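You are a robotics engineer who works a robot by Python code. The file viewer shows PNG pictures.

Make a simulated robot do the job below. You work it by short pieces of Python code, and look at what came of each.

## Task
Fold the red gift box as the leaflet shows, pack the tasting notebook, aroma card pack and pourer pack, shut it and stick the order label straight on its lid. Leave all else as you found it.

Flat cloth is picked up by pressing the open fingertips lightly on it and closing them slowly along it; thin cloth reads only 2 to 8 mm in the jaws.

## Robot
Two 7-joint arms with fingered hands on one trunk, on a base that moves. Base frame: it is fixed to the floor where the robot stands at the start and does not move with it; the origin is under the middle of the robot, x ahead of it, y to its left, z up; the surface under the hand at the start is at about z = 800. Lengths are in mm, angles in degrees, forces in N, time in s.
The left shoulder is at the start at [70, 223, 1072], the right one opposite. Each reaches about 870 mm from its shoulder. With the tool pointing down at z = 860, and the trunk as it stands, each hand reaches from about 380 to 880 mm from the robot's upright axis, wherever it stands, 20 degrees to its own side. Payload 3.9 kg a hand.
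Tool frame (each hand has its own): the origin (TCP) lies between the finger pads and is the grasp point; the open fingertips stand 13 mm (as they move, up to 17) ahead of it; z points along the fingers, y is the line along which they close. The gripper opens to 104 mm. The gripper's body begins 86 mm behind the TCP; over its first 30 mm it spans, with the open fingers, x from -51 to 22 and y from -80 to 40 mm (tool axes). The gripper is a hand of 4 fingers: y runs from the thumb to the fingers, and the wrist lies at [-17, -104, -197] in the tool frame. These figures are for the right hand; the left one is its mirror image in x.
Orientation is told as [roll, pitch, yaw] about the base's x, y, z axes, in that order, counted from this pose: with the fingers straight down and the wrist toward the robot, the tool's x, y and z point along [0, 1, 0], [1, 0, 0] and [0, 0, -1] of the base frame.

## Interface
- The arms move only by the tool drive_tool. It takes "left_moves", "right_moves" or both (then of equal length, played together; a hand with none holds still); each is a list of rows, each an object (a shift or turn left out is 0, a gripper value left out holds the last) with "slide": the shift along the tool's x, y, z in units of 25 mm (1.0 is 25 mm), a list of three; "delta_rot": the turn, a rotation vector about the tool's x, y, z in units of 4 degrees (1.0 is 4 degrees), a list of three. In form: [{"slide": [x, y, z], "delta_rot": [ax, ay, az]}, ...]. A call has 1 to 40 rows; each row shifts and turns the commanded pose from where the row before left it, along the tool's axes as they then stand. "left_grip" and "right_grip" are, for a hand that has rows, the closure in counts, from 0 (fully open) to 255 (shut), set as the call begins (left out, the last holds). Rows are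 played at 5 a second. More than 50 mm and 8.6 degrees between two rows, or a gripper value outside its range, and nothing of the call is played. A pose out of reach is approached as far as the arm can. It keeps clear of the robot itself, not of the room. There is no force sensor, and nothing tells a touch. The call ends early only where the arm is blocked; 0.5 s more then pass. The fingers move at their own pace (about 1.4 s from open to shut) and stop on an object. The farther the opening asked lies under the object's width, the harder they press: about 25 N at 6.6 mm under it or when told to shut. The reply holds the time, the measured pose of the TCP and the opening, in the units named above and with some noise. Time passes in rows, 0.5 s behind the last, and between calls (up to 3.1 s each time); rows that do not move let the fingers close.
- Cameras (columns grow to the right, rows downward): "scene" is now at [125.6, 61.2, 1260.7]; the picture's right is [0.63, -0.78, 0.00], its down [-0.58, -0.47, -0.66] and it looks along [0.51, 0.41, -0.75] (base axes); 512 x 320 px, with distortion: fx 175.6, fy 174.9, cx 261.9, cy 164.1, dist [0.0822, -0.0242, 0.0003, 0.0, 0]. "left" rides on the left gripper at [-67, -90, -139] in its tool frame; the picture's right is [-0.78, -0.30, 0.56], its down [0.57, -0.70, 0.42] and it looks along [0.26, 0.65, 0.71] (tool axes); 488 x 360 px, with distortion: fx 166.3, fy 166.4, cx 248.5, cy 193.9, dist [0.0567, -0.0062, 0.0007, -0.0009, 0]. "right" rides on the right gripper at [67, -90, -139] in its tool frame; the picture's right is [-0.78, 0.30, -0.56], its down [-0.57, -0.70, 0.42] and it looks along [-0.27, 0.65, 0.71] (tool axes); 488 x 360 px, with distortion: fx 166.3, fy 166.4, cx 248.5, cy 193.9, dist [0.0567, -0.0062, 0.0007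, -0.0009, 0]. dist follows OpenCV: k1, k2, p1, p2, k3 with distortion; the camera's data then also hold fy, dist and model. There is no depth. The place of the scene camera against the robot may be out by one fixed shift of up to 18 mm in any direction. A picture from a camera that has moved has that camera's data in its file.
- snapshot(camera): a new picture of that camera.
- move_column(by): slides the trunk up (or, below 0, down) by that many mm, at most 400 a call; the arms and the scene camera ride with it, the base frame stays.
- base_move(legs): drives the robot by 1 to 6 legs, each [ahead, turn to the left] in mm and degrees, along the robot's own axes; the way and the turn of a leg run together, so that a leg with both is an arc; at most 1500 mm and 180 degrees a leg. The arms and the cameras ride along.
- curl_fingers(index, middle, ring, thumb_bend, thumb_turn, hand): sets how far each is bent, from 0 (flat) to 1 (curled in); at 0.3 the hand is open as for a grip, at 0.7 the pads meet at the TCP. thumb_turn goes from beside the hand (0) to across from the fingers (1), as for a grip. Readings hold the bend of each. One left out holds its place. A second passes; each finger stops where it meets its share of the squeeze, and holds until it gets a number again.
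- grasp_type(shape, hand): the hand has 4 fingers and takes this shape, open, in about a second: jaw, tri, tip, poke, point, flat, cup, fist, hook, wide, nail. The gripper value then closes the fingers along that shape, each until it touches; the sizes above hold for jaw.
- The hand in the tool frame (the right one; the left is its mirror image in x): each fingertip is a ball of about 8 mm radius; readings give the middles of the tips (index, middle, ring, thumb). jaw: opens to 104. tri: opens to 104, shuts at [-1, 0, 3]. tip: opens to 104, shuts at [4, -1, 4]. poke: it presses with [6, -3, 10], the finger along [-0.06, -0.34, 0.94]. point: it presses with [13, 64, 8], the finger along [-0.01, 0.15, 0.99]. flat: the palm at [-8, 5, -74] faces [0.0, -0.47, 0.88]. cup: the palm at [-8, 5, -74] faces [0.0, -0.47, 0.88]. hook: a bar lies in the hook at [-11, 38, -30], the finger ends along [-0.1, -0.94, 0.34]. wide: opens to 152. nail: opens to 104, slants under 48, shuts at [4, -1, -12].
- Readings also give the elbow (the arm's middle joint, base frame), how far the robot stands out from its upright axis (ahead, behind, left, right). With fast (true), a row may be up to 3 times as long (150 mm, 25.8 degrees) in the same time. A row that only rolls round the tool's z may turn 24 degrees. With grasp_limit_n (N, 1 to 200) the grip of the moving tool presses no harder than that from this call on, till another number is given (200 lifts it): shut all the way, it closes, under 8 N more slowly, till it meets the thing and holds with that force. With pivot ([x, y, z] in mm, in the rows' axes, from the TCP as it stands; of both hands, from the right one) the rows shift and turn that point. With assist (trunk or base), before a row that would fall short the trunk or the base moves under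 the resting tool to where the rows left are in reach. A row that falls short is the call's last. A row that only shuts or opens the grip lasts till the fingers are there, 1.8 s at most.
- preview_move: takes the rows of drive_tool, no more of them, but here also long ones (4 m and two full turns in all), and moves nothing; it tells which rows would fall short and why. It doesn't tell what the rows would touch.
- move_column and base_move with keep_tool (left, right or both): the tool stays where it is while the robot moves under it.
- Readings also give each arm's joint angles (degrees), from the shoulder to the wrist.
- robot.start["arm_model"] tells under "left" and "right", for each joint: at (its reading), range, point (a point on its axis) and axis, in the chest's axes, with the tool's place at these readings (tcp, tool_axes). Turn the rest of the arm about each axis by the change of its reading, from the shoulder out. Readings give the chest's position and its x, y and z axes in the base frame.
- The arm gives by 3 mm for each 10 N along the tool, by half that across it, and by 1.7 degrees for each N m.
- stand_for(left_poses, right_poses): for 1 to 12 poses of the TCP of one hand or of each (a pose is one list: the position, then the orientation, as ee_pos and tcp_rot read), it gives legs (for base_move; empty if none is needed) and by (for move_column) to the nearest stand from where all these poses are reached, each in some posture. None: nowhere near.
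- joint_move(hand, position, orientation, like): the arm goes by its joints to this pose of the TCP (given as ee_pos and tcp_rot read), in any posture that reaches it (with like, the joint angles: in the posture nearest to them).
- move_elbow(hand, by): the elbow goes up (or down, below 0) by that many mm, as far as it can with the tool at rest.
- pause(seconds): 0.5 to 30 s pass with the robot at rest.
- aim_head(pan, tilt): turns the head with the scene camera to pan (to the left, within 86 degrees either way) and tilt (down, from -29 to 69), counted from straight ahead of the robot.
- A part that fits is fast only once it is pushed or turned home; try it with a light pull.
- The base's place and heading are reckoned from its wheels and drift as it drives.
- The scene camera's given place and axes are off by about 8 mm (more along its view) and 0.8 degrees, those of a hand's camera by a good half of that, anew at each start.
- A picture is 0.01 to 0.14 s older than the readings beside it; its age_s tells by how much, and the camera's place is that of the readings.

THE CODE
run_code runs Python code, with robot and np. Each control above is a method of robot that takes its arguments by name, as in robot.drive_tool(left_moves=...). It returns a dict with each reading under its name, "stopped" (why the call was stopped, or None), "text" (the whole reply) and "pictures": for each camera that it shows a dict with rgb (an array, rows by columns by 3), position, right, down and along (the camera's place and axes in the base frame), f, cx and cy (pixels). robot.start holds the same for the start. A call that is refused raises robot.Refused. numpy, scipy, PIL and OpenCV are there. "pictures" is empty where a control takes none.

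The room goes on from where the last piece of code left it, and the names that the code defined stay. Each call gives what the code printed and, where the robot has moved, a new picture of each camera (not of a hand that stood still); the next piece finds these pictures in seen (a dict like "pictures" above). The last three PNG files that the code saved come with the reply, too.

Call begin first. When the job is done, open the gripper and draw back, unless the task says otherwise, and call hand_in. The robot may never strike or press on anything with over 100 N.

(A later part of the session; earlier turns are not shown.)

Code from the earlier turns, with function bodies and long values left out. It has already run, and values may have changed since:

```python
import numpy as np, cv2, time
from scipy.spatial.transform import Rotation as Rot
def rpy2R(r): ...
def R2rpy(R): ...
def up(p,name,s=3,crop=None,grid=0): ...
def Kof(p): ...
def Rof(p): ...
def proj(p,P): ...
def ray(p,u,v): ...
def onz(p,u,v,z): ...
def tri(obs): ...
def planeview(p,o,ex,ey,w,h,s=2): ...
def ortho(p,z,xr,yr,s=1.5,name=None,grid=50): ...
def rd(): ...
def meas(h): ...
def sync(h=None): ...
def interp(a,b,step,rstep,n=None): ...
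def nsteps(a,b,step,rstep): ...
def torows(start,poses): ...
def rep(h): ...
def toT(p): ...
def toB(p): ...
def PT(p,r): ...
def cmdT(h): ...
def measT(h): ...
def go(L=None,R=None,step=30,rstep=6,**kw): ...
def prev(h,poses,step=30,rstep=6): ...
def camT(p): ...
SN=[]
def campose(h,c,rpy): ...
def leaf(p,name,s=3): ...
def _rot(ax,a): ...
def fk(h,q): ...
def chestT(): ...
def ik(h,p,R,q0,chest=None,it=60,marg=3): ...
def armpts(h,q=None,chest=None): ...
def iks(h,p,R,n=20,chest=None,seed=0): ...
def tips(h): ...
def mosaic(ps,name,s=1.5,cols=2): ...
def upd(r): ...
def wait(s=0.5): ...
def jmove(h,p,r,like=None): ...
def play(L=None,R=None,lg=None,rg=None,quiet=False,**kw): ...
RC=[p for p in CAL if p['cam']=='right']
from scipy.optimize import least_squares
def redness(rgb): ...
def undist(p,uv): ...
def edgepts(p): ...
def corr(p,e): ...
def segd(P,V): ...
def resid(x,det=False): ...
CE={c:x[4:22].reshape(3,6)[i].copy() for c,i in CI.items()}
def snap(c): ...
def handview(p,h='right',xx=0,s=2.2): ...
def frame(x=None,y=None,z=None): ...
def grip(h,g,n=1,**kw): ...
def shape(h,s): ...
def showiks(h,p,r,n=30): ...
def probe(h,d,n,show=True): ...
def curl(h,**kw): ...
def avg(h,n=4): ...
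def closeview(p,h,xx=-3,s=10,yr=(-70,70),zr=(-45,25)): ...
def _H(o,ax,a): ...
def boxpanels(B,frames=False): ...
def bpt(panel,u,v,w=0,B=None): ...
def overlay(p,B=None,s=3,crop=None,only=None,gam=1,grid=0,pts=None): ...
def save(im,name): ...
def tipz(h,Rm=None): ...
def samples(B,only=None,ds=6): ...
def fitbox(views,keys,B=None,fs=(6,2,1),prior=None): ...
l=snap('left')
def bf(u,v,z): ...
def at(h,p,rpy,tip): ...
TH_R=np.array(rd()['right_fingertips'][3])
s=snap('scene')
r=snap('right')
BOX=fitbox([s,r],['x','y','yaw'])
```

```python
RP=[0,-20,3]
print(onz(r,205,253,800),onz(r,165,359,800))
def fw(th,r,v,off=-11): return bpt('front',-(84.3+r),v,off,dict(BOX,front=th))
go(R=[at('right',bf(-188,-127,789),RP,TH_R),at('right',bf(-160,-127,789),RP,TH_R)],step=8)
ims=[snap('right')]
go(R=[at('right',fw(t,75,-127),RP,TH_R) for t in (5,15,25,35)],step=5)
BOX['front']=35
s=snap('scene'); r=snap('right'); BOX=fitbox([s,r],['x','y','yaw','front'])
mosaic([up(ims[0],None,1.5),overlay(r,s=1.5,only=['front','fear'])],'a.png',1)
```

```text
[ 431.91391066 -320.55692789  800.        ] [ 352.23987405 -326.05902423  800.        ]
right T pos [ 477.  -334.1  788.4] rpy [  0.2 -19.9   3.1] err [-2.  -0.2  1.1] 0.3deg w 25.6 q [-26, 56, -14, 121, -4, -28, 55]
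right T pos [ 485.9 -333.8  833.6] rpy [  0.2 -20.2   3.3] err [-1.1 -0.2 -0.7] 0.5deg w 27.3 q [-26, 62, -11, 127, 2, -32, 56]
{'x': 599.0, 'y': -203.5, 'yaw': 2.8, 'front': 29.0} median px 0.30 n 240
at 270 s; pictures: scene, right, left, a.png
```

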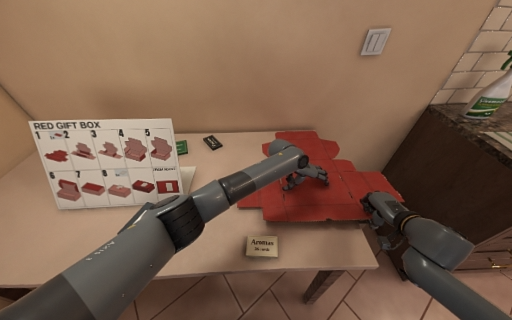

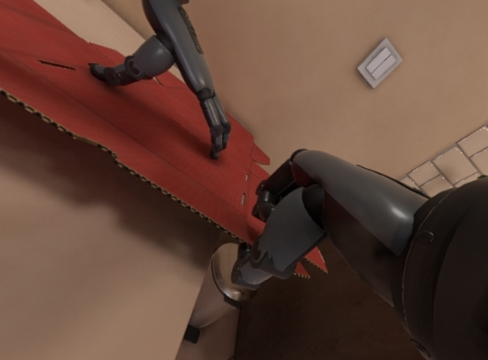

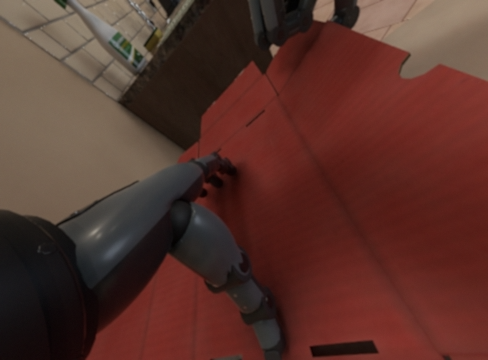

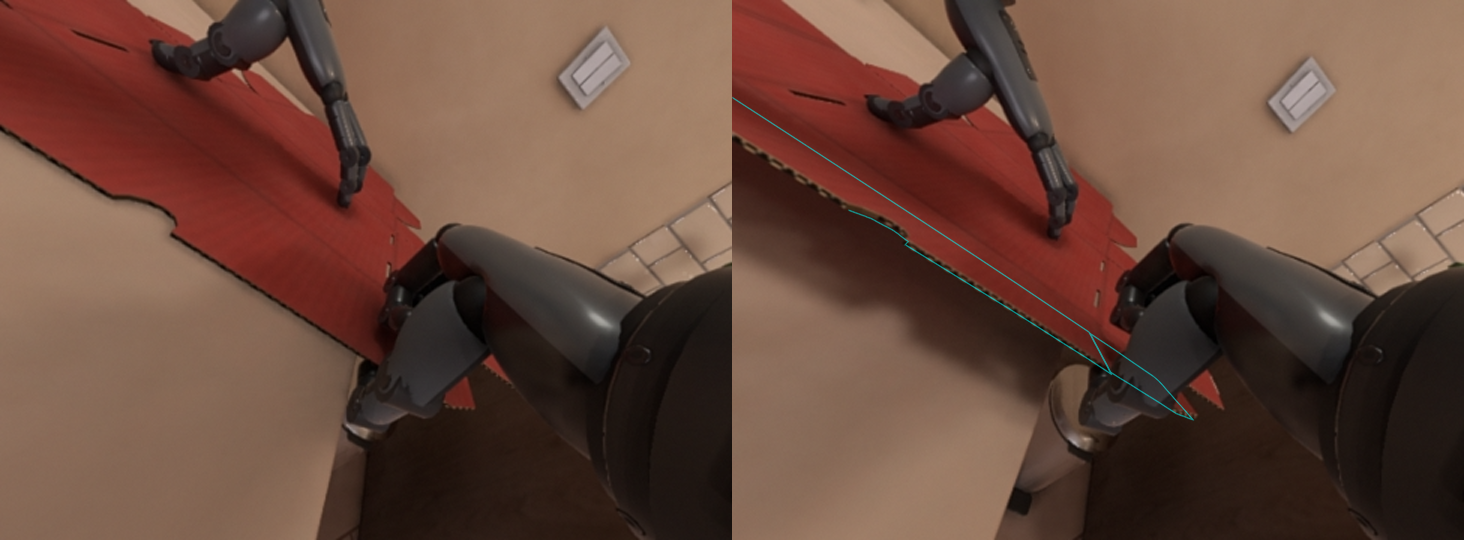

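```python
go(R=[at('right',fw(t,r_,v),RP,TH_R) for t,r_,v in ((45,73,-120),(60,70,-110),(75,68,-108),(88,68,-108),(97,68,-108))],step=7)
wait(1); rep('left')
BOX['front']=95
s=snap('scene'); r=snap('right'); l=snap('left')
i1=[overlay(s,crop=(230,130,420,250),s=4),overlay(l,s=1.5,only=['front','fear','base'])]
go(R=at('right',fw(97,68,-108)+[-55,0,0],RP,TH_R),step=10); wait(1)
s=snap('scene'); r=snap('right'); l=snap('left'); BOX['front']=70; BOX=fitbox([s,r,l],['x','y','yaw','front'])
mosaic(i1+[overlay(s,crop=(230,130,420,250),s=4),overlay(r,s=1.5,only=['front','fear','base'])],'a.png',1)
```

```text
right T pos [ 550.2 -311.7  868.8] rpy [  0.1 -20.1   3.4] err [-0.9  1.6 -0.4] 0.5deg w 27.0 q [-8, 65, -18, 123, 11, -40, 55]
left T pos [ 605.9 -167.8  798.6] rpy [  0.7  -0.5 -77.7] err [ 2.6 -0.5  6.6] 0.9deg w 152.1 q [61, 5, -56, 57, 68, -55, -27]
right T pos [ 495.2 -312.7  870.3] rpy [  0.2 -19.9   3.3] err [-1.   0.5  1.1] 0.4deg w 25.8 q [-23, 66, -11, 132, 6, -38, 58]
{'x': 610.7, 'y': -199.8, 'yaw': 7.5, 'front': 47.3} median px 0.20 n 517
at 277 s; pictures: scene, right, left, a.png
```

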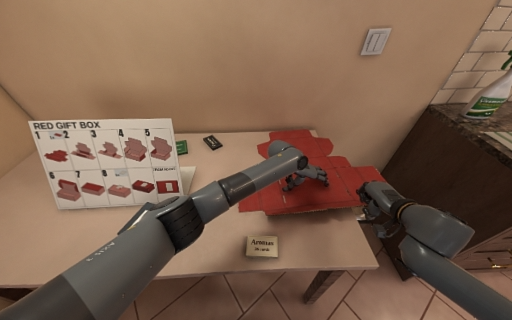

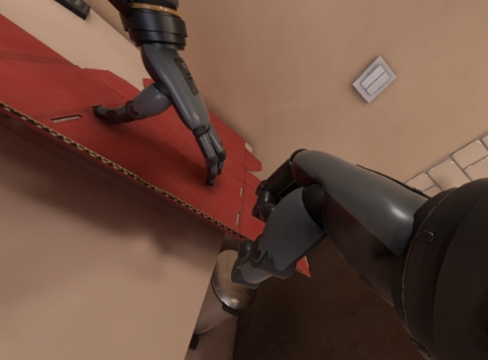

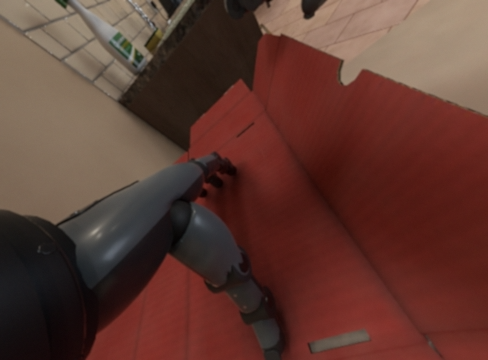

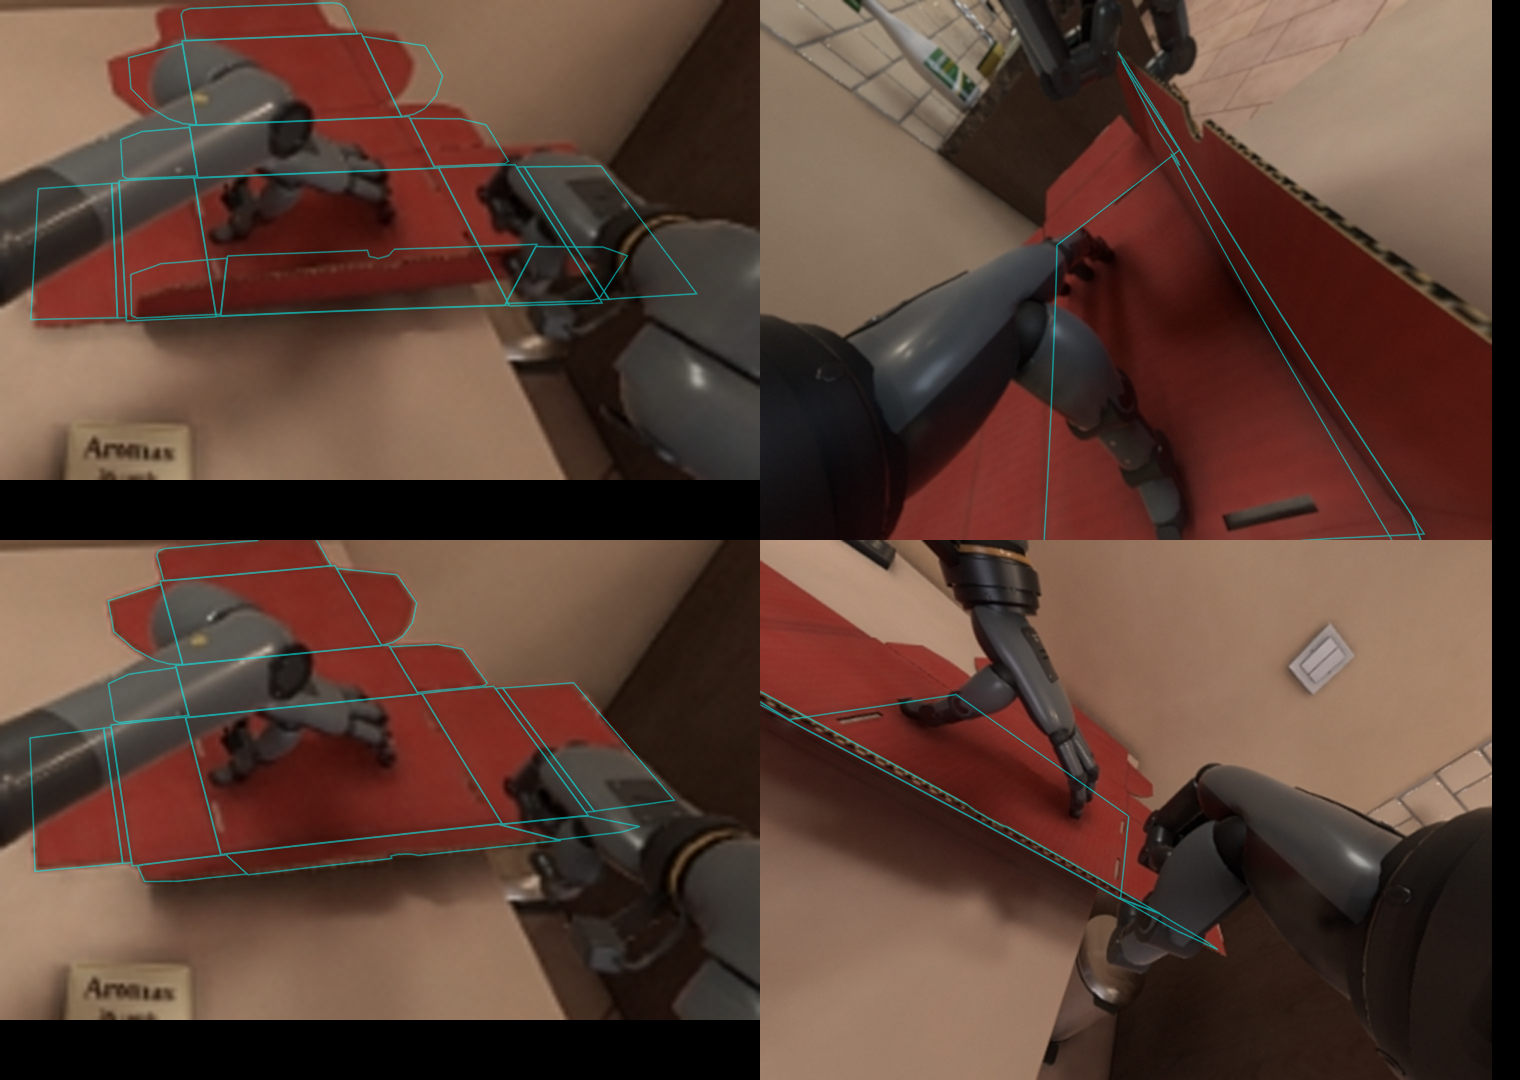

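```python
p,Rm=cmdT('left'); go(L=(p+[0,0,30],Rm),step=10)
go(R=([430,-300,900],[0,0,7]),step=20)
shape('right','flat'); wait(); print(rd()['right_fingertips'])
s=snap('scene'); l=snap('left'); BOX=fitbox([s,l],['x','y','yaw','front'])
yl=BOX['yaw']-88
go(L=[(bf(28,15,822),[0,0,yl]),(bf(28,15,802),[0,0,yl])],step=12)
go(L=(bf(28,15,788),[0,0,yl]),step=4)
FT_R=np.array(rd()['right_fingertips'][1]); RP=[0,5,BOX['yaw']]
go(R=[at('right',fw(47,60,-35,-30)+[-20,0,30],RP,FT_R),at('right',fw(47,68,-35,-22),RP,FT_R)],step=15)
print(tips('right'))
s=snap('scene'); r=snap('right')
mosaic([overlay(s,crop=(230,130,420,250),s=4),overlay(r,s=1.5,only=['front','fear','base'])],'a.png',1)
```

```text
left T pos [ 604.2 -165.4  824.7] rpy [  0.3   0.  -77.8] err [0.9 1.9 2.7] 0.4deg w 151.5 q [62, 7, -55, 62, 68, -58, -24]
right T pos [ 430.1 -302.6  901.2] rpy [-0.  -0.1  7.3] err [ 0.1 -2.6  1.2] 0.3deg w 25.7 q [-33, 87, 9, 144, 42, -50, 52]
[[15.1, 95.1, -24.1], [-11.2, 106.0, -19.7], [-39.2, 96.7, -24.7], [41.2, 55.6, -46.8]]
{'x': 612.3, 'y': -197.9, 'yaw': 7.5, 'front': 47.2} median px 0.16 n 303
left T pos [ 638.2 -178.4  803. ] rpy [  0.5   0.  -80.3] err [0.1 1.  1. ] 0.5deg w 151.6 q [78, -9, -56, 20, 90, -53, -50]
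left T pos [ 637.9 -178.3  802.8] rpy [  0.4   0.  -80.3] err [-0.2  1.1 14.8] 0.4deg w 151.6 q [78, -9, -56, 20, 90, -53, -50]
Traceback (most recent call last):
  File "code39", line 8, in <module>
    go(L=(bf(28,15,788),[0,0,yl]),step=4)
    ~~^^^^^^^^^^^^^^^^^^^^^^^^^^^^^^^^^^^
  File "code12", line 24, in play
    raise RuntimeError('move ended early')
RuntimeError: move ended early
at 283 s; pictures: scene, right, left
```

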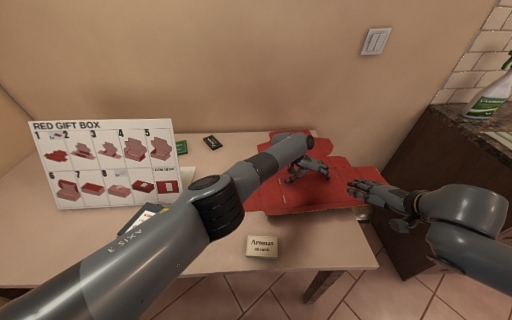

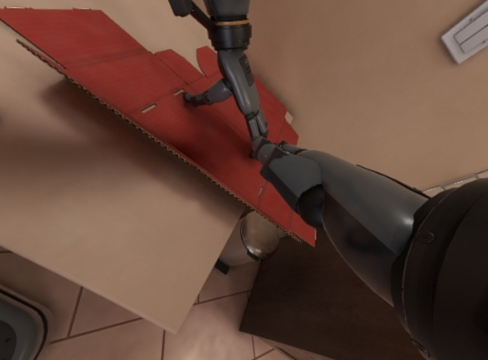

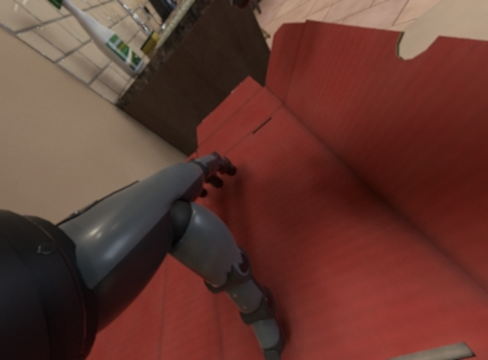

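```python
go(L=(bf(0,60,900),[0,0,-70]),R=([470,-330,950],[0,0,7]),step=15)
r1=corr(RC[1],CE['right'])
ST0=[p for p in SN if p['cam']=='right']
r=upd(robot.base_move(legs=[[0,-14],[35,0]],keep_tool='both')); sync(); print(r['robot x, y, heading'],r['stopped'],r['stands out']); rep('left');rep('right')
upd(robot.aim_head(pan=0,tilt=50))
s=snap('scene'); l=snap('left'); r=snap('right')
for p in (s,l,r): fitbox([p],['x','y','yaw','front'])
save(overlay(s,s=2.5),'a.png')
```

```text
left T pos [ 604.3 -137.3  900.6] rpy [  0.2   0.  -69.8] err [-0.2  1.1  0.6] 0.3deg w 151.6 q [70, 22, -64, 80, 74, -56, -4]
right T pos [ 469.7 -330.7  949.6] rpy [-0.  -0.1  7.3] err [-0.3 -0.7 -0.4] 0.3deg w 95.9 q [-29, 92, 18, 137, 60, -51, 43]
[35.2, 0.9, 5.7] None [675.0, 241.0, 446.0, 518.0]
left T pos [ 605.  -135.4  898.9] rpy [  0.   -0.3 -69.7] err [0. 0. 0.] 0.0deg w 151.6 q [57, 48, -60, 106, 66, -56, 11]
right T pos [ 472.4 -330.4  948.9] rpy [-0.1  0.1  7.3] err [0. 0. 0.] 0.0deg w 95.9 q [-37, 134, 21, 134, 57, -22, 70]
{'x': 610.5, 'y': -199.7, 'yaw': 7.8, 'front': -69.9} median px 0.20 n 164
{'x': 620.1, 'y': -202.8, 'yaw': 7.6, 'front': 36.3} median px 0.21 n 176
{'x': 609.8, 'y': -197.8, 'yaw': 7.5, 'front': 49.7} median px 0.17 n 245
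at 291 s; pictures: scene, right, left, a.png
```

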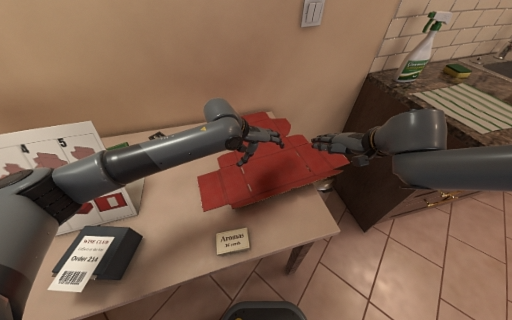

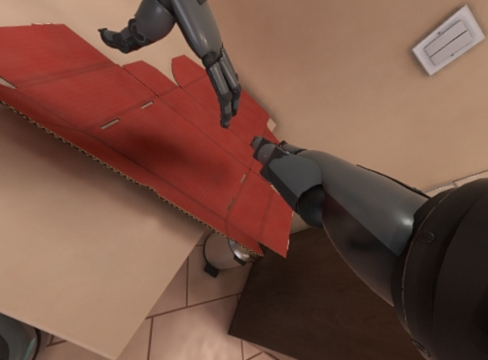

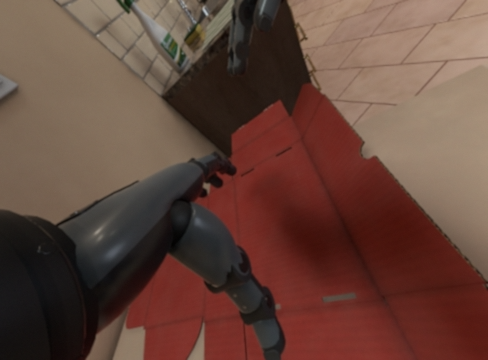

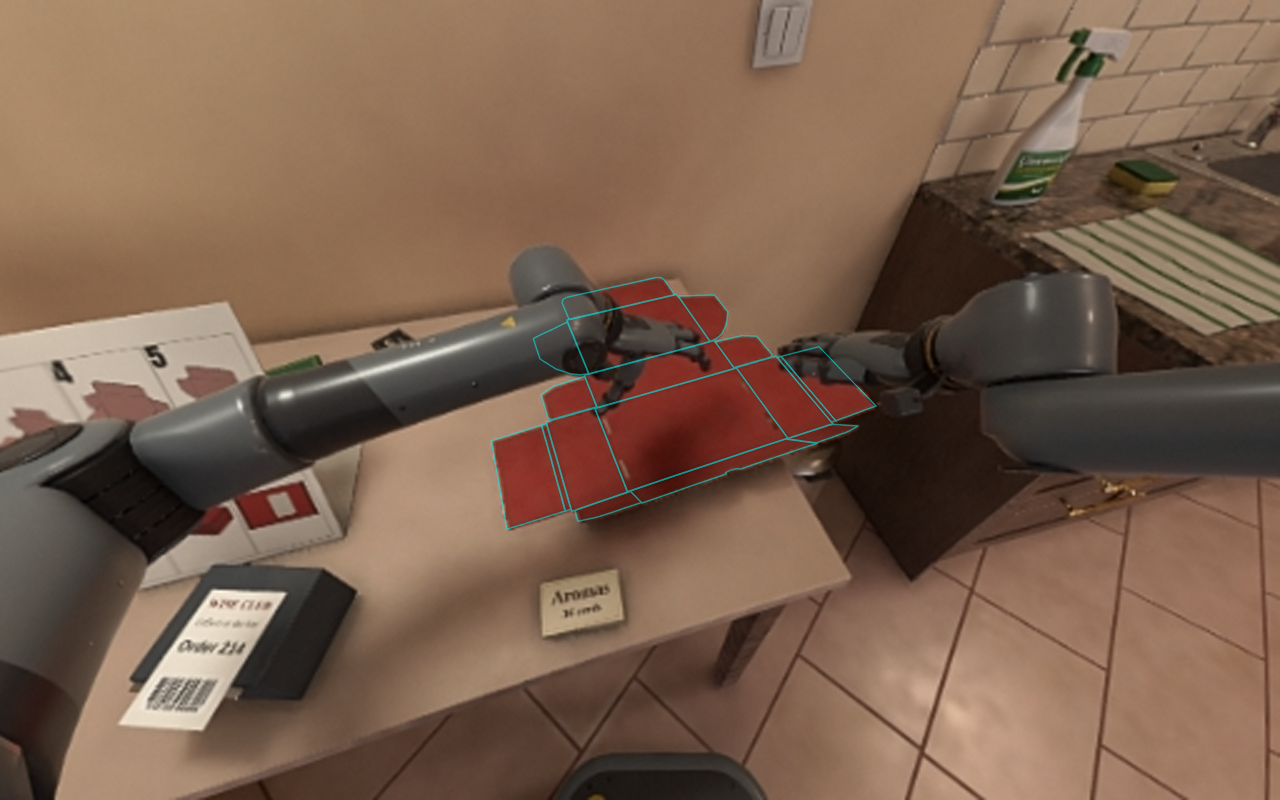

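```python
print(np.round(armpts('right')[0][3]))
upd(robot.move_elbow(hand='right',by=-200)); rep('right'); print(np.round(armpts('right')[0][3]))
BOX.update(x=610.5,y=-198.5,yaw=7.6,front=47)
yl=BOX['yaw']-88
go(L=[(bf(28,15,850),[0,0,yl]),(bf(28,15,802),[0,0,yl])],step=15)
go(L=(bf(28,15,788),[0,0,yl]),step=4)
FT_R=np.array(rd()['right_fingertips'][1]); RP=[0,5,BOX['yaw']+10]
go(R=[at('right',fw(47,60,-35,-30)+[-20,0,40],RP,FT_R),at('right',fw(47,70,-35,-22),RP,FT_R)],step=15)
print(tips('right'))
s=snap('scene'); r=snap('right')
mosaic([overlay(s,crop=(180,100,370,220),s=4),overlay(r,s=1.5,only=['front','fear','base'])],'a.png',1)
```

```text
[  92. -472. 1331.]
right T pos [ 471.  -330.2  950. ] rpy [-0.2  0.1  7.1] err [-1.3  0.1  1.1] 0.2deg w 95.9 q [-61, 125, 47, 133, 60, -33, 59]
[  78. -500. 1285.]
left T pos [ 635.2 -181.5  803.5] rpy [ -0.1   0.  -80.6] err [-1.1 -1.6  1.5] 0.2deg w 151.6 q [58, 32, -64, 80, 75, -49, -15]
left T pos [ 636.  -179.6  796.4] rpy [  0.2  -0.6 -80.4] err [-0.3  0.3  8.4] 0.6deg w 152.0 q [57, 31, -64, 79, 75, -48, -16]
right T pos [ 360.9 -273.7  825.6] rpy [-0.3  5.2 17.7] err [-1.7  0.8 -2.2] 0.4deg w 95.9 q [-59, 139, 16, 136, -4, -21, 111]
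[[ 447.87913841 -227.68966764  841.19894174]
 [ 466.59467338 -251.65838835  835.67000166]
 [ 466.26639897 -281.34534221  840.08214473]
 [ 405.66581621 -215.42424055  867.28504391]]
at 300 s; pictures: scene, right, left, a.png
```

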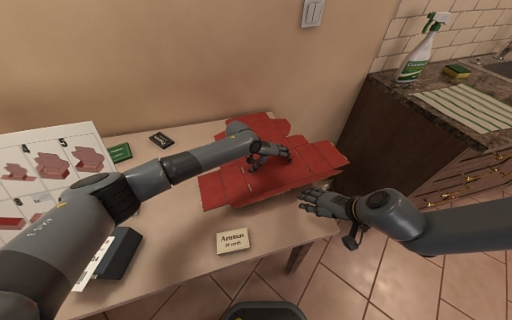

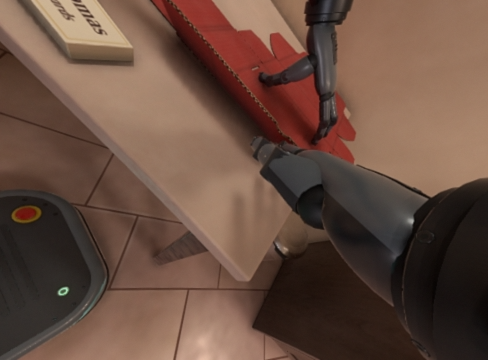

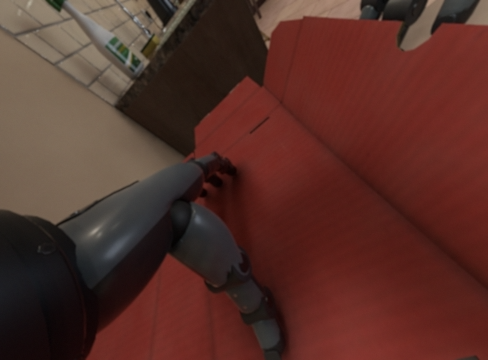

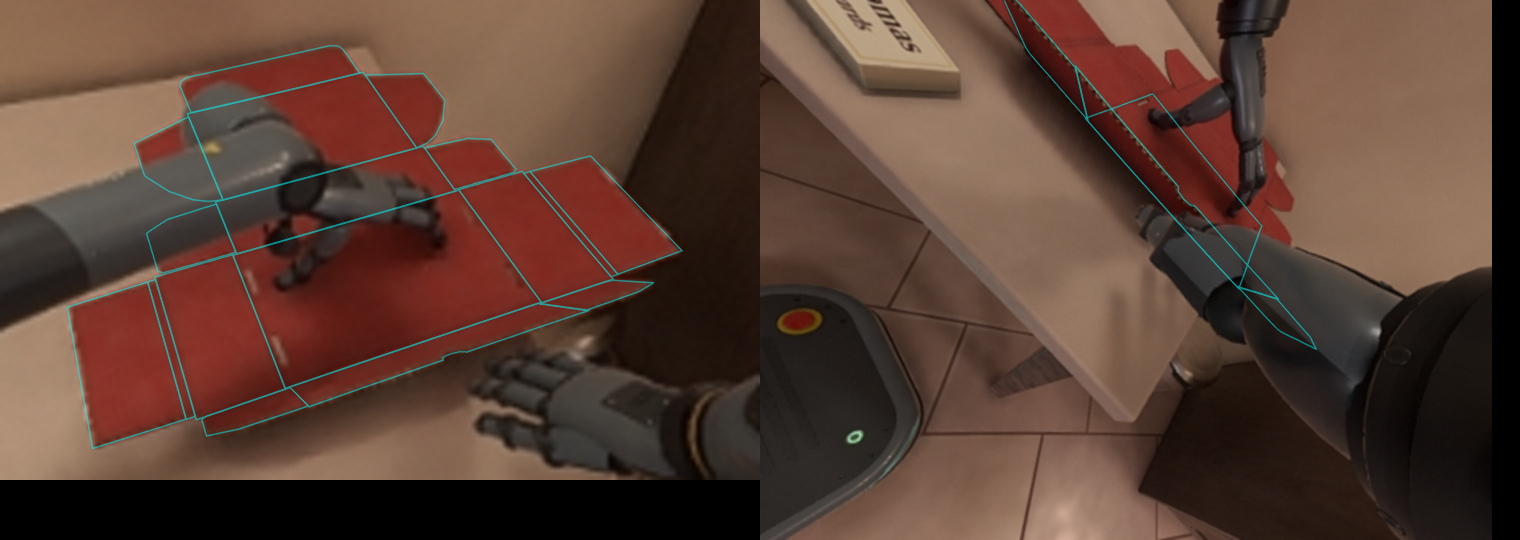

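```python
path=[at('right',fw(t,66,-35,-10),RP,FT_R) for t in (50,62,75,88,100,112,124,135)]
print(prev('right',path)[:200])
go(R=path[:4],step=6); rep('left')
s=snap('scene'); l=snap('left'); r=snap('right'); BOX['front']=88; BOX=fitbox([s,l,r],['x','y','yaw','front'])
path=[at('right',fw(t,66,-35,-10),RP,FT_R) for t in (100,112,124,135)]
go(R=path,step=6); wait(1); rep('left')
s=snap('scene'); l=snap('left'); r=snap('right'); BOX['front']=130; BOX=fitbox([s,l,r],['x','y','yaw','front'])
i1=[overlay(s,crop=(180,100,370,220),s=4),overlay(l,s=1.5,only=['front','fear','base'])]
go(R=[at('right',fw(t,66,-35,-10),RP,FT_R) for t in (115,95,75)]+[at('right',fw(75,66,-35,-30),RP,FT_R)],step=10); wait(1)
s=snap('scene'); r=snap('right'); l=snap('left'); BOX['front']=90; BOX=fitbox([s,r,l],['x','y','yaw','front'])
mosaic(i1+[overlay(s,crop=(180,100,370,220),s=4),overlay(l,s=1.5,only=['front','fear','base'])],'a.png',1)
```

```text
right hand would fall short: row 8 (row 8: joint 1, 2 at its end (1 is at the shoulder); short by 7.0 mm and 0.0 degrees; another posture of the arm reaches the last pose; with assist the robot looks 
right T pos [ 411.5 -266.7  856.4] rpy [-0.2  5.4 17.7] err [-2.2  1.  -0.8] 0.5deg w 95.9 q [-51, 148, 18, 132, 8, -15, 112]
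left T pos [ 636.5 -181.6  795.7] rpy [  0.3  -0.6 -80.5] err [ 0.3 -1.7  7.7] 0.7deg w 152.0 q [57, 31, -64, 79, 74, -48, -16]
{'x': 609.0, 'y': -199.8, 'yaw': 7.9, 'front': 88.0} median px 0.25 n 280
right T pos [ 457.7 -262.3  849.7] rpy [-0.4  4.8 17.9] err [-6.1  0.   4.3] 0.6deg w 95.9 q [-65, 147, 35, 125, 29, -18, 90]
Traceback (most recent call last):
  File "code42", line 7, in <module>
    go(R=path,step=6); wait(1); rep('left')
    ~~^^^^^^^^^^^^^^^
  File "code12", line 24, in play
    raise RuntimeError('move ended early')
RuntimeError: move ended early
at 306 s; pictures: scene, right
```

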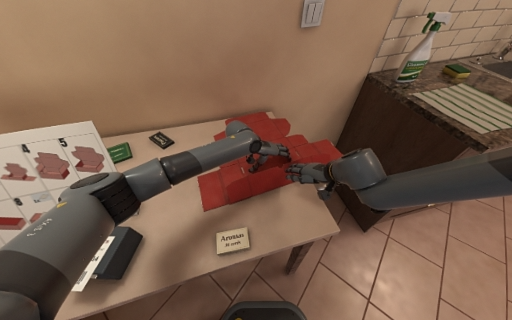

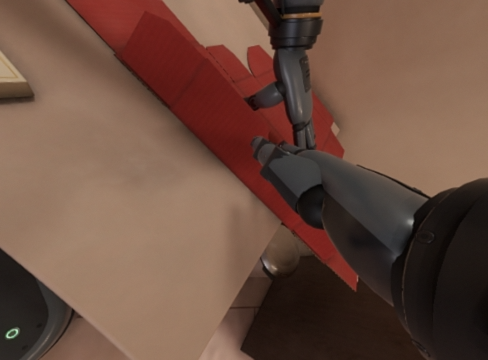

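```python
s=snap('scene'); l=snap('left'); r=snap('right'); BOX['front']=128; BOX=fitbox([s,l,r],['x','y','yaw','front'])
i1=[overlay(s,crop=(180,100,370,220),s=4),overlay(l,s=1.5,only=['front','fear','base'])]
go(R=[at('right',fw(t,66,-35,-10),RP,FT_R) for t in (110,90,75)]+[at('right',fw(75,66,-35,-30),RP,FT_R)],step=10); wait(1)
s=snap('scene'); r=snap('right'); l=snap('left'); BOX['front']=90; BOX=fitbox([s,r,l],['x','y','yaw','front'])
mosaic(i1+[overlay(s,crop=(180,100,370,220),s=4),overlay(l,s=1.5,only=['front','fear','base'])],'a.png',1)
```

```text
{'x': 612.4, 'y': -198.9, 'yaw': 8.2, 'front': 1042.7} median px 0.23 n 298
right T pos [ 383.3 -273.5  846.9] rpy [ 0.3  5.  17.4] err [ 0.7  0.4 -0.7] 0.4deg w 95.9 q [-61, 134, 25, 137, 18, -22, 90]
{'x': 609.6, 'y': -199.2, 'yaw': 8.3, 'front': 94.5} median px 0.22 n 266
at 309 s; pictures: scene, right, a.png
```

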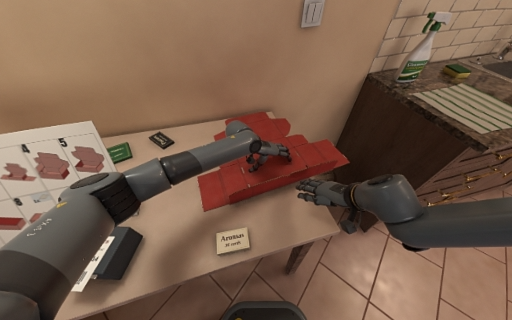

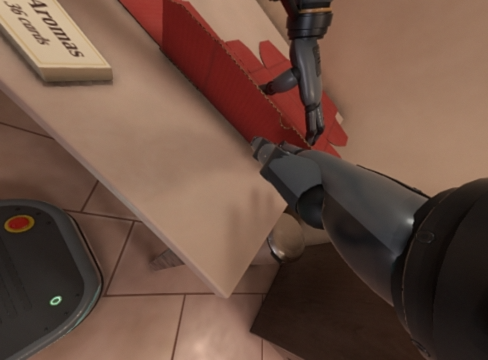

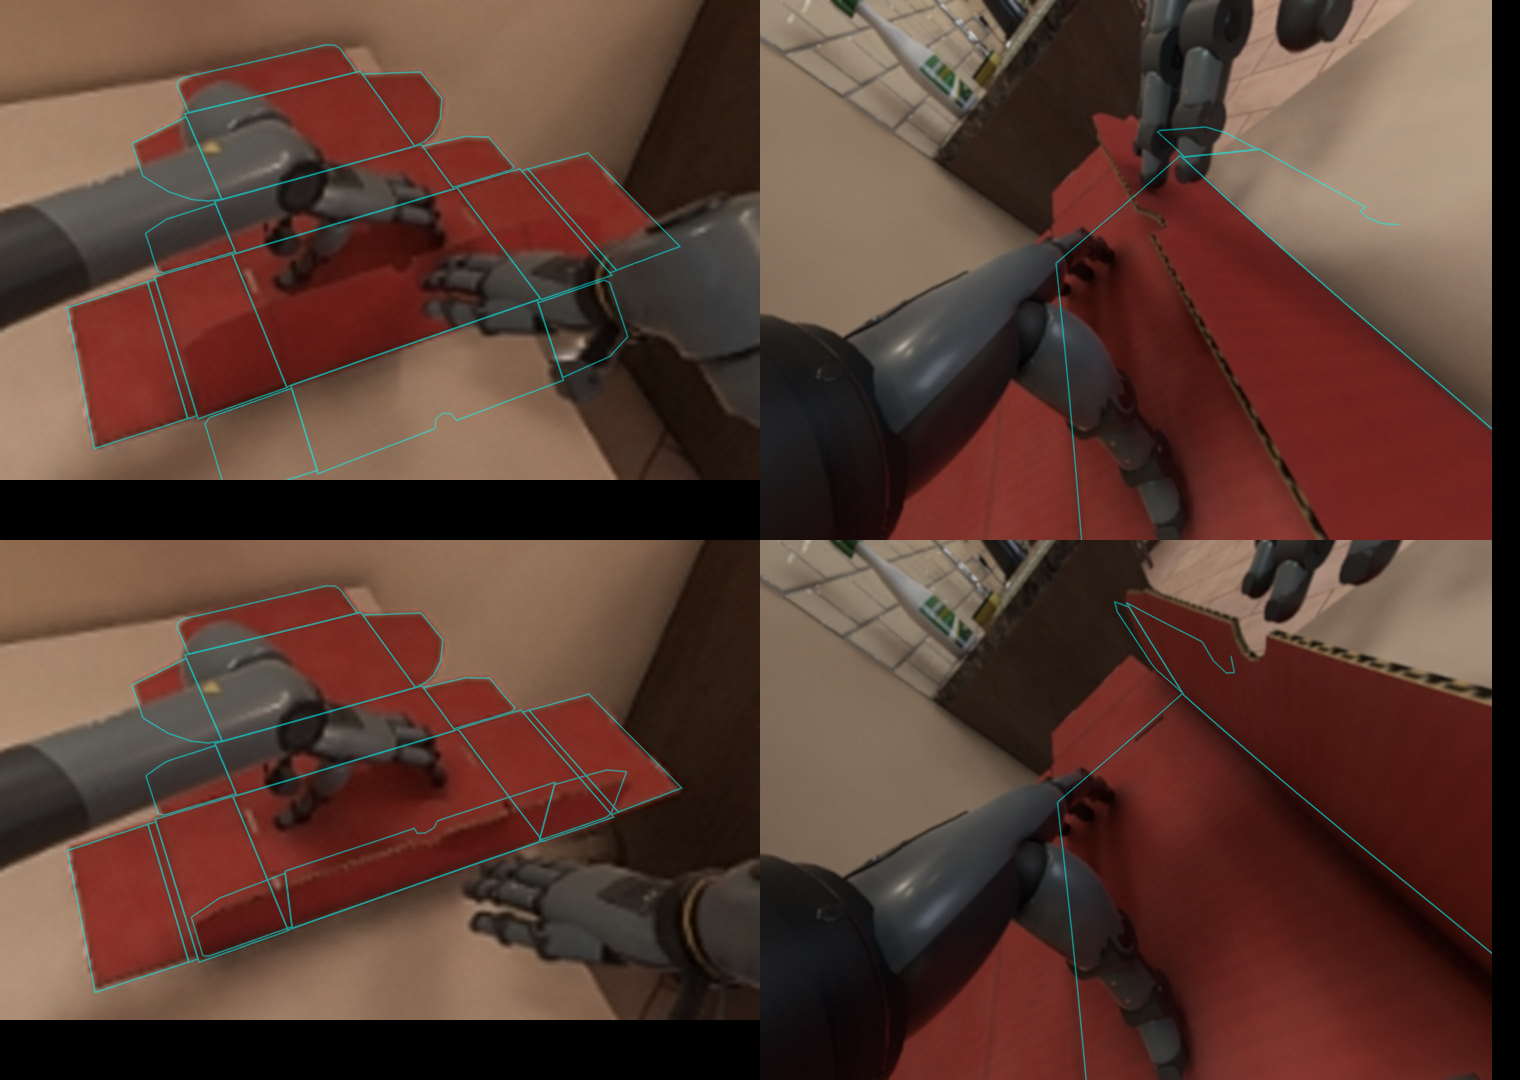

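```python
def fitpts(keys,obs,B=None,apply=True):
    """obs: (pic,panel,u,v,px,py) or (pic,panel,(u0,v0),(u1,v1),px,py) for a point on an edge"""
    B=dict(B or BOX)
    def res(v):
        b=dict(B); b.update(zip(keys,v)); F=boxpanels(b,True); o=[]
        for p,k,u,w,px,py in obs:
            d=ray(p,px,py)
            if np.ndim(u):
                A=(F[k]@[*u,0,1])[:3];Bb=(F[k]@[*w,0,1])[:3]; n=np.cross(d,Bb-A); o.append([np.dot(A-p['position'],n)/np.linalg.norm(n)])
            else: o.append(np.cross((F[k]@[u,w,0,1])[:3]-p['position'],d))
        return np.concatenate(o+[(v-v0)*0.01])
    v0=np.array([B[k] for k in keys],float)
    v=least_squares(res,v0).x; B.update(zip(keys,[float(a) for a in v])); print({k:round(B[k],1) for k in keys},'res mm',np.round(res(v)[:-len(keys)],1))
    if apply: BOX.update(B)
    return B
lp=[p for p in SN if p['cam']=='left']
fitpts(['front'],[(lp[-2],'front',-165.8,11,(1152-760)/1.5,237/1.5),(lp[-2],'front',(-165.8,11),(-165.8,127),(1300-760)/1.5,497/1.5)],dict(BOX,front=125),False)
fitpts(['front'],[(lp[-1],'front',-165.8,11,(1268-760)/1.5,(638-540)/1.5),(lp[-1],'front',(-165.8,11),(-165.8,127),(1460-760)/1.5,(693-540)/1.5)],dict(BOX,front=85))
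showiks('right',*at('right',fw(135,66,-35,-10),RP,FT_R),30)
```

```text
{'front': 130.2} res mm [ 0.9  0.5 -0.3  0.3]
{'front': 87.1} res mm [ 3.6 -0.4 -1.4 -1. ]
   [2, -1, -12, 125, 9, -97, -15] elbow [92, -239, 876]
   [3, 0, 8, 120, -161, 96, 148] elbow [92, -256, 876]
   [3, 1, 8, 120, -160, 96, 149] elbow [91, -260, 876]
   [5, 21, -1, 117, -146, 89, 165] elbow [82, -354, 897]
   [6, 27, -4, 117, -143, 86, 169] elbow [82, -378, 909]
   [11, 48, -31, 130, 36, -76, 22] elbow [81, -454, 967]
   [20, 59, -27, 115, -124, 66, -169] elbow [102, -494, 1026]
   [21, 60, -28, 115, -123, 65, -168] elbow [103, -497, 1032]
   [23, 66, -45, 132, 42, -62, 36] elbow [100, -506, 1051]
   [25, 65, -33, 115, -121, 61, -165] elbow [110, -506, 1055]
   [53, 80, -80, 133, 42, -46, 53] elbow [135, -525, 1157]
   [86, 78, -104, 115, -109, 32, -144] elbow [179, -505, 1234]
   [109, 71, -144, 129, 20, -22, 93] elbow [202, -476, 1292]
   [121, 58, -144, 114, -115, 12, -115] elbow [243, -419, 1339]
at 309 s; pictures: none, as the robot has not moved
```

```python
go(R=([470,-340,960],[0,5,17]),step=20)
s=snap('scene')
print('leg foot',onz(s,289,275,0),'base front',[np.round(onz(s,265,301,z)) for z in (0,150,250)],[np.round(onz(s,300,306,z)) for z in (0,150,250)])
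c,C=chestT(); print(c,C[:,0])
for adv in (0,80,130):
    ch=(c+C[:,0]*adv,C)
    for rp in ([0,-20,38],[0,-30,25]):
        t=at('right',bf(229,-181,789),rp,TH_R); q,e,a=ik('right',*t,[40,40,-45,70,50,-50,10],chest=ch); print(adv,rp,np.round(q),round(e))
```

```text
right T pos [ 469.4 -341.3  957.2] rpy [ 0.4  5.3 17. ] err [-0.6 -1.3 -2.8] 0.5deg w 95.9 q [-31, 142, 21, 129, 102, -18, 27]
leg foot [ 352.80883194 -256.48238674    0.        ] base front [array([265., -74.,   0.]), array([257., -71., 150.]), array([252., -69., 250.])] [array([ 197., -268.,    0.]), array([ 196., -243.,  150.]), array([ 196., -227.,  250.])]
[  34.45741781   -7.73991978 1163.1       ] [ 0.97291832 -0.23125006  0.0012    ]
0 [0, -20, 38] [ 60.  14. -31.  30.  91. -44. -62.] 166
0 [0, -30, 25] [ 71.   6. -10.   5. 100. -34. -86.] 143
80 [0, -20, 38] [ 71.  10. -23.   5.  97. -47. -80.] 63
80 [0, -30, 25] [ 54.  16. -21.  35.  89. -31. -63.] 29
130 [0, -20, 38] [ 61.  20. -35.  28. 100. -44. -67.] 0
130 [0, -30, 25] [ 50.  32. -48.  56.  99. -18. -45.] 0
at 311 s; pictures: scene, right
```

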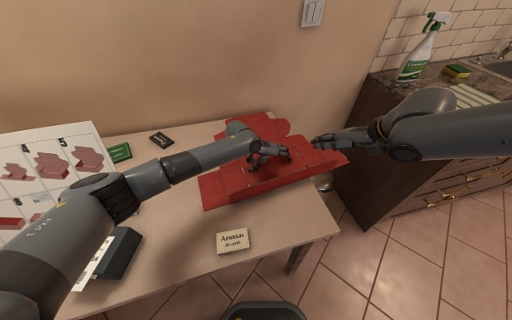

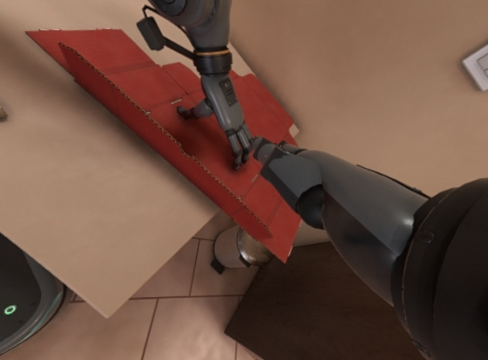

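```python
p,Rm=cmdT('left'); go(L=[(p+[0,0,30],Rm),(p+[0,10,130],Rm),([540,20,1000],[0,0,-60])],step=20)
shape('right','jaw'); grip('right',120)
t=(bf(-86,-45,960),[0,0,BOX['yaw']])
q,e,a=ik('right',*t,[40,70,-55,125,42,-62,50]); print(q,e)
jmove('right',*t,like=q)
s=snap('scene'); l=snap('left'); BOX=fitbox([s,l],['x','y','yaw'])
go(R=(bf(-88,-45,862),[0,0,BOX['yaw']]),step=15)
grip('right',255,grasp_limit_n=20); wait(); rep('right')
```

```text
left T pos [541.1  19.3 998.9] rpy [  0.5   0.  -60. ] err [ 1.1 -0.7 -1.1] 0.5deg w 151.0 q [46, 86, -40, 137, 81, -55, 20]
[ 47.20773469  69.51974529 -49.8508019  130.18917284  52.13707469
 -67.40091979  50.71910798] 0.1885570902112123
right T pos [ 529.5 -256.1  959.9] rpy [0.2 0.1 8.3] err [-1.6 -0.  -0.1] 0.2deg w 54.5 q [46, 69, -49, 130, 52, -68, 50]
{'x': 609.6, 'y': -198.5, 'yaw': 7.7} median px 0.15 n 287
right T pos [ 528.1 -254.7  862.4] rpy [0.2 0.2 7.7] err [-0.3  0.2  0.4] 0.3deg w 54.5 q [37, 63, -56, 124, 36, -61, 52]
right T pos [ 528.1 -254.4  862.6] rpy [0.1 0.1 7.8] err [-0.3  0.5  0.6] 0.2deg w 0.0 q [37, 63, -56, 124, 36, -60, 52]
at 327 s; pictures: scene, right, left
```

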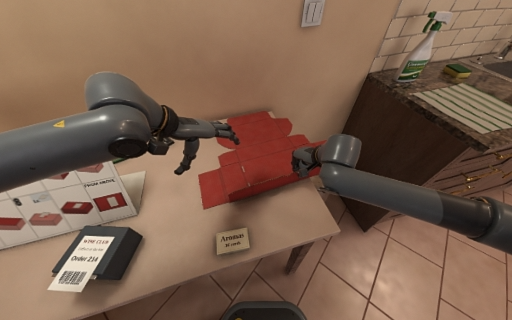

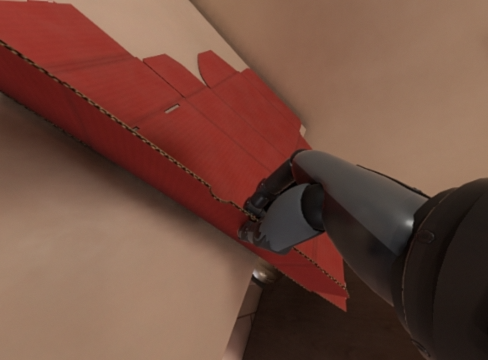

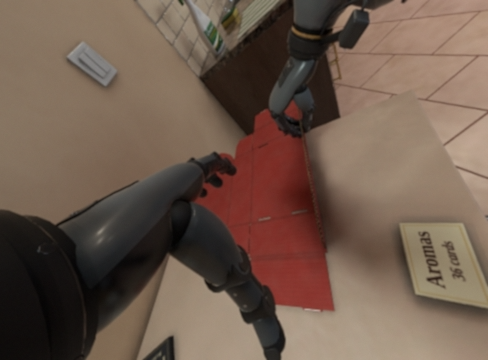

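```python
def palm(a,m):
    a=np.array(a,float);a/=np.linalg.norm(a); m=np.array(m,float); m=m-a*np.dot(a,m); m/=np.linalg.norm(m)
    return frame(y=0.6*a-0.8*m,z=0.8*a+0.6*m)
def Rz(d): return Rot.from_euler('z',d,degrees=True).as_matrix()
def backpose(th,r,v,al=0,skew=0,B=None,tip=(-11,60,4),off=-12):
    B=dict(B or BOX,back=th); t=np.radians(th); er=np.array([np.cos(t),0,np.sin(t)]); n=np.array([-np.sin(t),0,np.cos(t)])
    a=np.array([0,1,0])+np.tan(np.radians(al))*n-np.tan(np.radians(skew))*er
    return at('right',bpt('back',84.3+r,v,off,B),Rz(B['yaw'])@palm(a,n),tip)
c,C=chestT()
for bx,yw in ((505,-10),(520,-15)):
  Bt=dict(BOX,x=bx,y=-205,yaw=yw)
  for cz in (1160,1080):
    ch=(np.array([c[0],c[1],cz]),C); q=np.array([20,50,-20,80,120,-60,-20.])
    print(bx,yw,cz)
    for th in (136,100,60,30,0):
        q,e,a=ik('right',*backpose(th,55,-115,0,0,Bt),q,chest=ch); print('  ',th,np.round(q),round(e),round(a),np.round(armpts('right',q,ch)[0][[3,5]]).tolist())
```

```text
505 -10 1160
   136 [  38.   36.  -14.   36.  128. -105.  -60.] 0 0 [[219.0, -425.0, 999.0], [489.0, -582.0, 837.0]]
   100 [  48.   29.    8.   21.  103. -112.  -26.] 3 0 [[265.0, -403.0, 1027.0], [512.0, -585.0, 853.0]]
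   60 [  45.   26.   17.   30.   96. -112.   20.] 33 2 [[257.0, -395.0, 1008.0], [519.0, -580.0, 861.0]]
   30 [  45.   24.   24.   30.   89. -112.   49.] 53 3 [[257.0, -390.0, 1004.0], [513.0, -582.0, 854.0]]
   0 [  43.   24.   23.   30.   89. -111.   77.] 69 4 [[253.0, -388.0, 997.0], [505.0, -578.0, 840.0]]
505 -10 1080
   136 [ 30.  44. -10.  60. 135. -98. -46.] 0 0 [[171.0, -455.0, 917.0], [489.0, -582.0, 837.0]]
   100 [ 38.  44. -17.  51. 139. -99. -12.] 0 0 [[203.0, -455.0, 942.0], [515.0, -587.0, 851.0]]
   60 [  57.   35.  -17.   18.  128. -109.   19.] 0 0 [[283.0, -413.0, 991.0], [548.0, -592.0, 844.0]]
   30 [  46.   28.   16.   36.  101. -111.   58.] 19 2 [[259.0, -402.0, 938.0], [539.0, -591.0, 838.0]]
   0 [  45.   26.   21.   36.   96. -112.   87.] 32 2 [[258.0, -395.0, 929.0], [532.0, -588.0, 819.0]]
520 -15 1160
   136 [ 31.  38. -12.  47. 131. -98. -57.] 0 0 [[186.0, -434.0, 983.0], [471.0, -579.0, 837.0]]
   100 [  41.   37.  -17.   34.  132. -100.  -24.] 0 0 [[227.0, -429.0, 1010.0], [497.0, -586.0, 851.0]]
   60 [  42.   24.   26.   34.   90. -110.   21.] 21 1 [[249.0, -389.0, 994.0], [506.0, -588.0, 856.0]]
   30 [  42.   23.   26.   34.   90. -109.   51.] 42 2 [[247.0, -388.0, 991.0], [503.0, -585.0, 850.0]]
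   0 [  40.   23.   26.   34.   90. -108.   79.] 57 3 [[243.0, -386.0, 985.0], [496.0, -581.0, 835.0]]
520 -15 1080
   136 [ 25.  45.  -9.  66. 136. -92. -44.] 0 0 [[149.0, -460.0, 910.0], [471.0, -579.0, 837.0]]
   100 [ 33.  47. -16.  58. 140. -92. -10.] 0 0 [[179.0, -464.0, 934.0], [497.0, -586.0, 851.0]]
   60 [ 46.  43. -23.  38. 141. -97.  23.] 0 0 [[234.0, -445.0, 963.0], [529.0, -595.0, 844.0]]
   30 [  51.   27.   25.   27.   90. -110.   54.] 7 1 [[274.0, -399.0, 956.0], [538.0, -596.0, 830.0]]
   0 [  49.   26.   26.   28.   89. -110.   82.] 26 1 [[269.0, -396.0, 945.0], [529.0, -594.0, 811.0]]
at 327 s; pictures: none, as the robot has not moved
```

```python
BOX.update(x=570,y=-205,yaw=-8)
go(R=(bf(-88,-45,863),[0,0,-10]),step=5,rstep=1.5)
grip('right',120)
p,Rm=cmdT('right'); go(R=[(p+[0,0,60],Rm),([500,-280,1010],[0,0,10])],step=20)
s=snap('scene'); l=snap('left'); r=snap('right'); BOX=fitbox([s,l,r],['x','y','yaw'])
save(overlay(s,crop=(160,90,390,250),s=4),'a.png')
```

```text
right T pos [ 476.4 -237.5  863. ] rpy [ 0.  -0.3 -9.8] err [-0.2 -0.2  0. ] 0.4deg w 0.0 q [32, 61, -58, 135, 21, -78, 74]
right T pos [ 500.5 -279.6 1010. ] rpy [ 0.1 -0.2 10.1] err [0.5 0.4 0. ] 0.2deg w 53.4 q [40, 75, -34, 136, 63, -71, 44]
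{'x': 574.7, 'y': -214.4, 'yaw': -13.1} median px 0.32 n 596
at 334 s; pictures: scene, right, a.png
```

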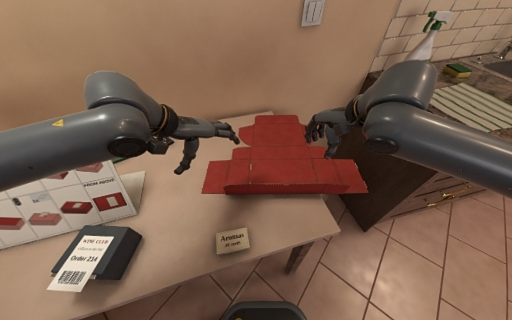

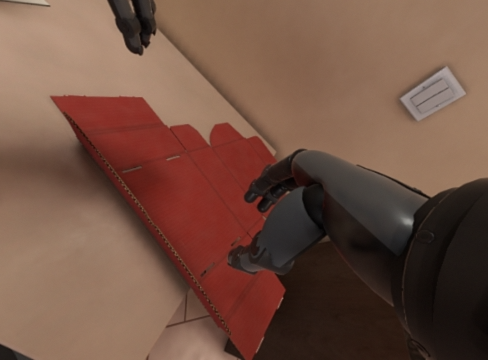

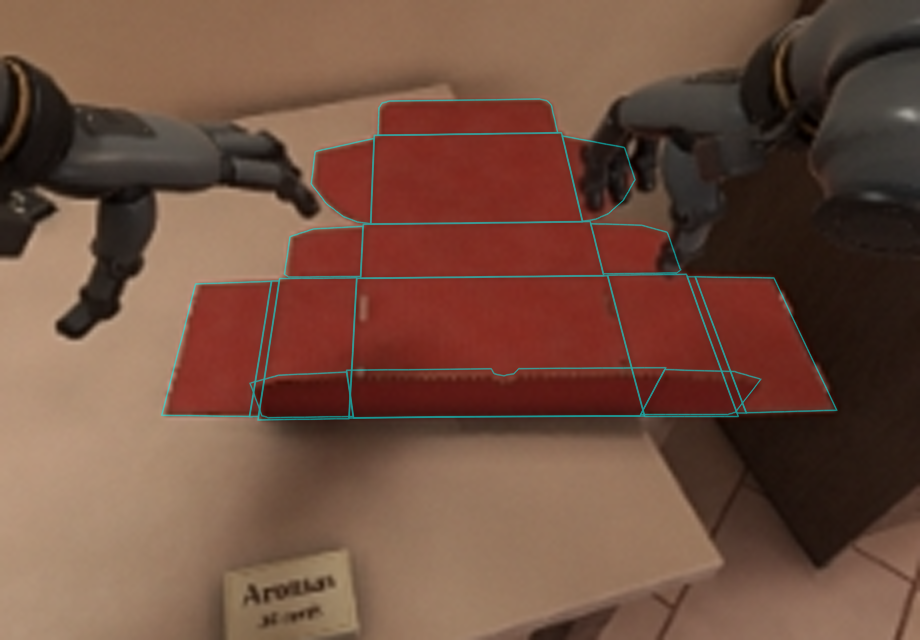

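```python
go(L=([540,20,1060],[0,0,-60]),R=([500,-280,1060],[0,0,10]))
print(np.round(armpts('left')[0][3]),np.round(armpts('right')[0][3]))
r=upd(robot.base_move(legs=[[0,-87],[165,0],[0,92],[55,0]])); sync(); print(r['robot x, y, heading'],r['stopped']); rep('left');rep('right'); print(chestT())
s=snap('scene'); l=snap('left'); r=snap('right')
B0=dict(BOX)
for p in (s,l,r): fitbox([p],['x','y','yaw'])
BOX=fitbox([s,l,r],['x','y','yaw'])
```

```text
left T pos [ 541.2   19.5 1060.5] rpy [  0.4   0.  -60.1] err [ 1.2 -0.5  0.5] 0.4deg w 151.0 q [53, 87, -36, 136, 92, -62, 18]
right T pos [ 501.8 -280.3 1059.5] rpy [0.  0.  9.9] err [ 1.8 -0.3 -0.5] 0.1deg w 53.4 q [47, 76, -30, 134, 71, -76, 44]
[ 335.  422. 1200.] [ 138. -524. 1151.]
[120.8, -146.1, 12.1] None
left T pos [ 567.8  -92.7 1061.3] rpy [  0.   -0.2 -53.4] err [0. 0. 0.] 0.0deg w 151.0 q [53, 87, -35, 135, 92, -61, 18]
right T pos [ 560.4 -393.6 1060.2] rpy [ 0.  -0.1 16.7] err [0. 0. 0.] 0.0deg w 53.4 q [47, 76, -30, 135, 71, -76, 44]
(array([  65.34637443, -178.49961162, 1161.5       ]), array([[ 9.93286687e-01,  1.15579446e-01, -1.01063221e-03],
       [-1.15579446e-01,  9.93286687e-01,  1.36464439e-04],
       [ 1.00000000e-03,  0.00000000e+00,  1.00000000e+00]]))
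{'x': 579.4, 'y': -208.9, 'yaw': -12.3} median px 0.12 n 201
{'x': 579.5, 'y': -204.7, 'yaw': -12.6} median px 0.33 n 121
{'x': 580.3, 'y': -205.4, 'yaw': -12.4} median px 0.14 n 321
{'x': 580.0, 'y': -205.7, 'yaw': -12.4} median px 0.20 n 643
at 345 s; pictures: scene, right, left
```

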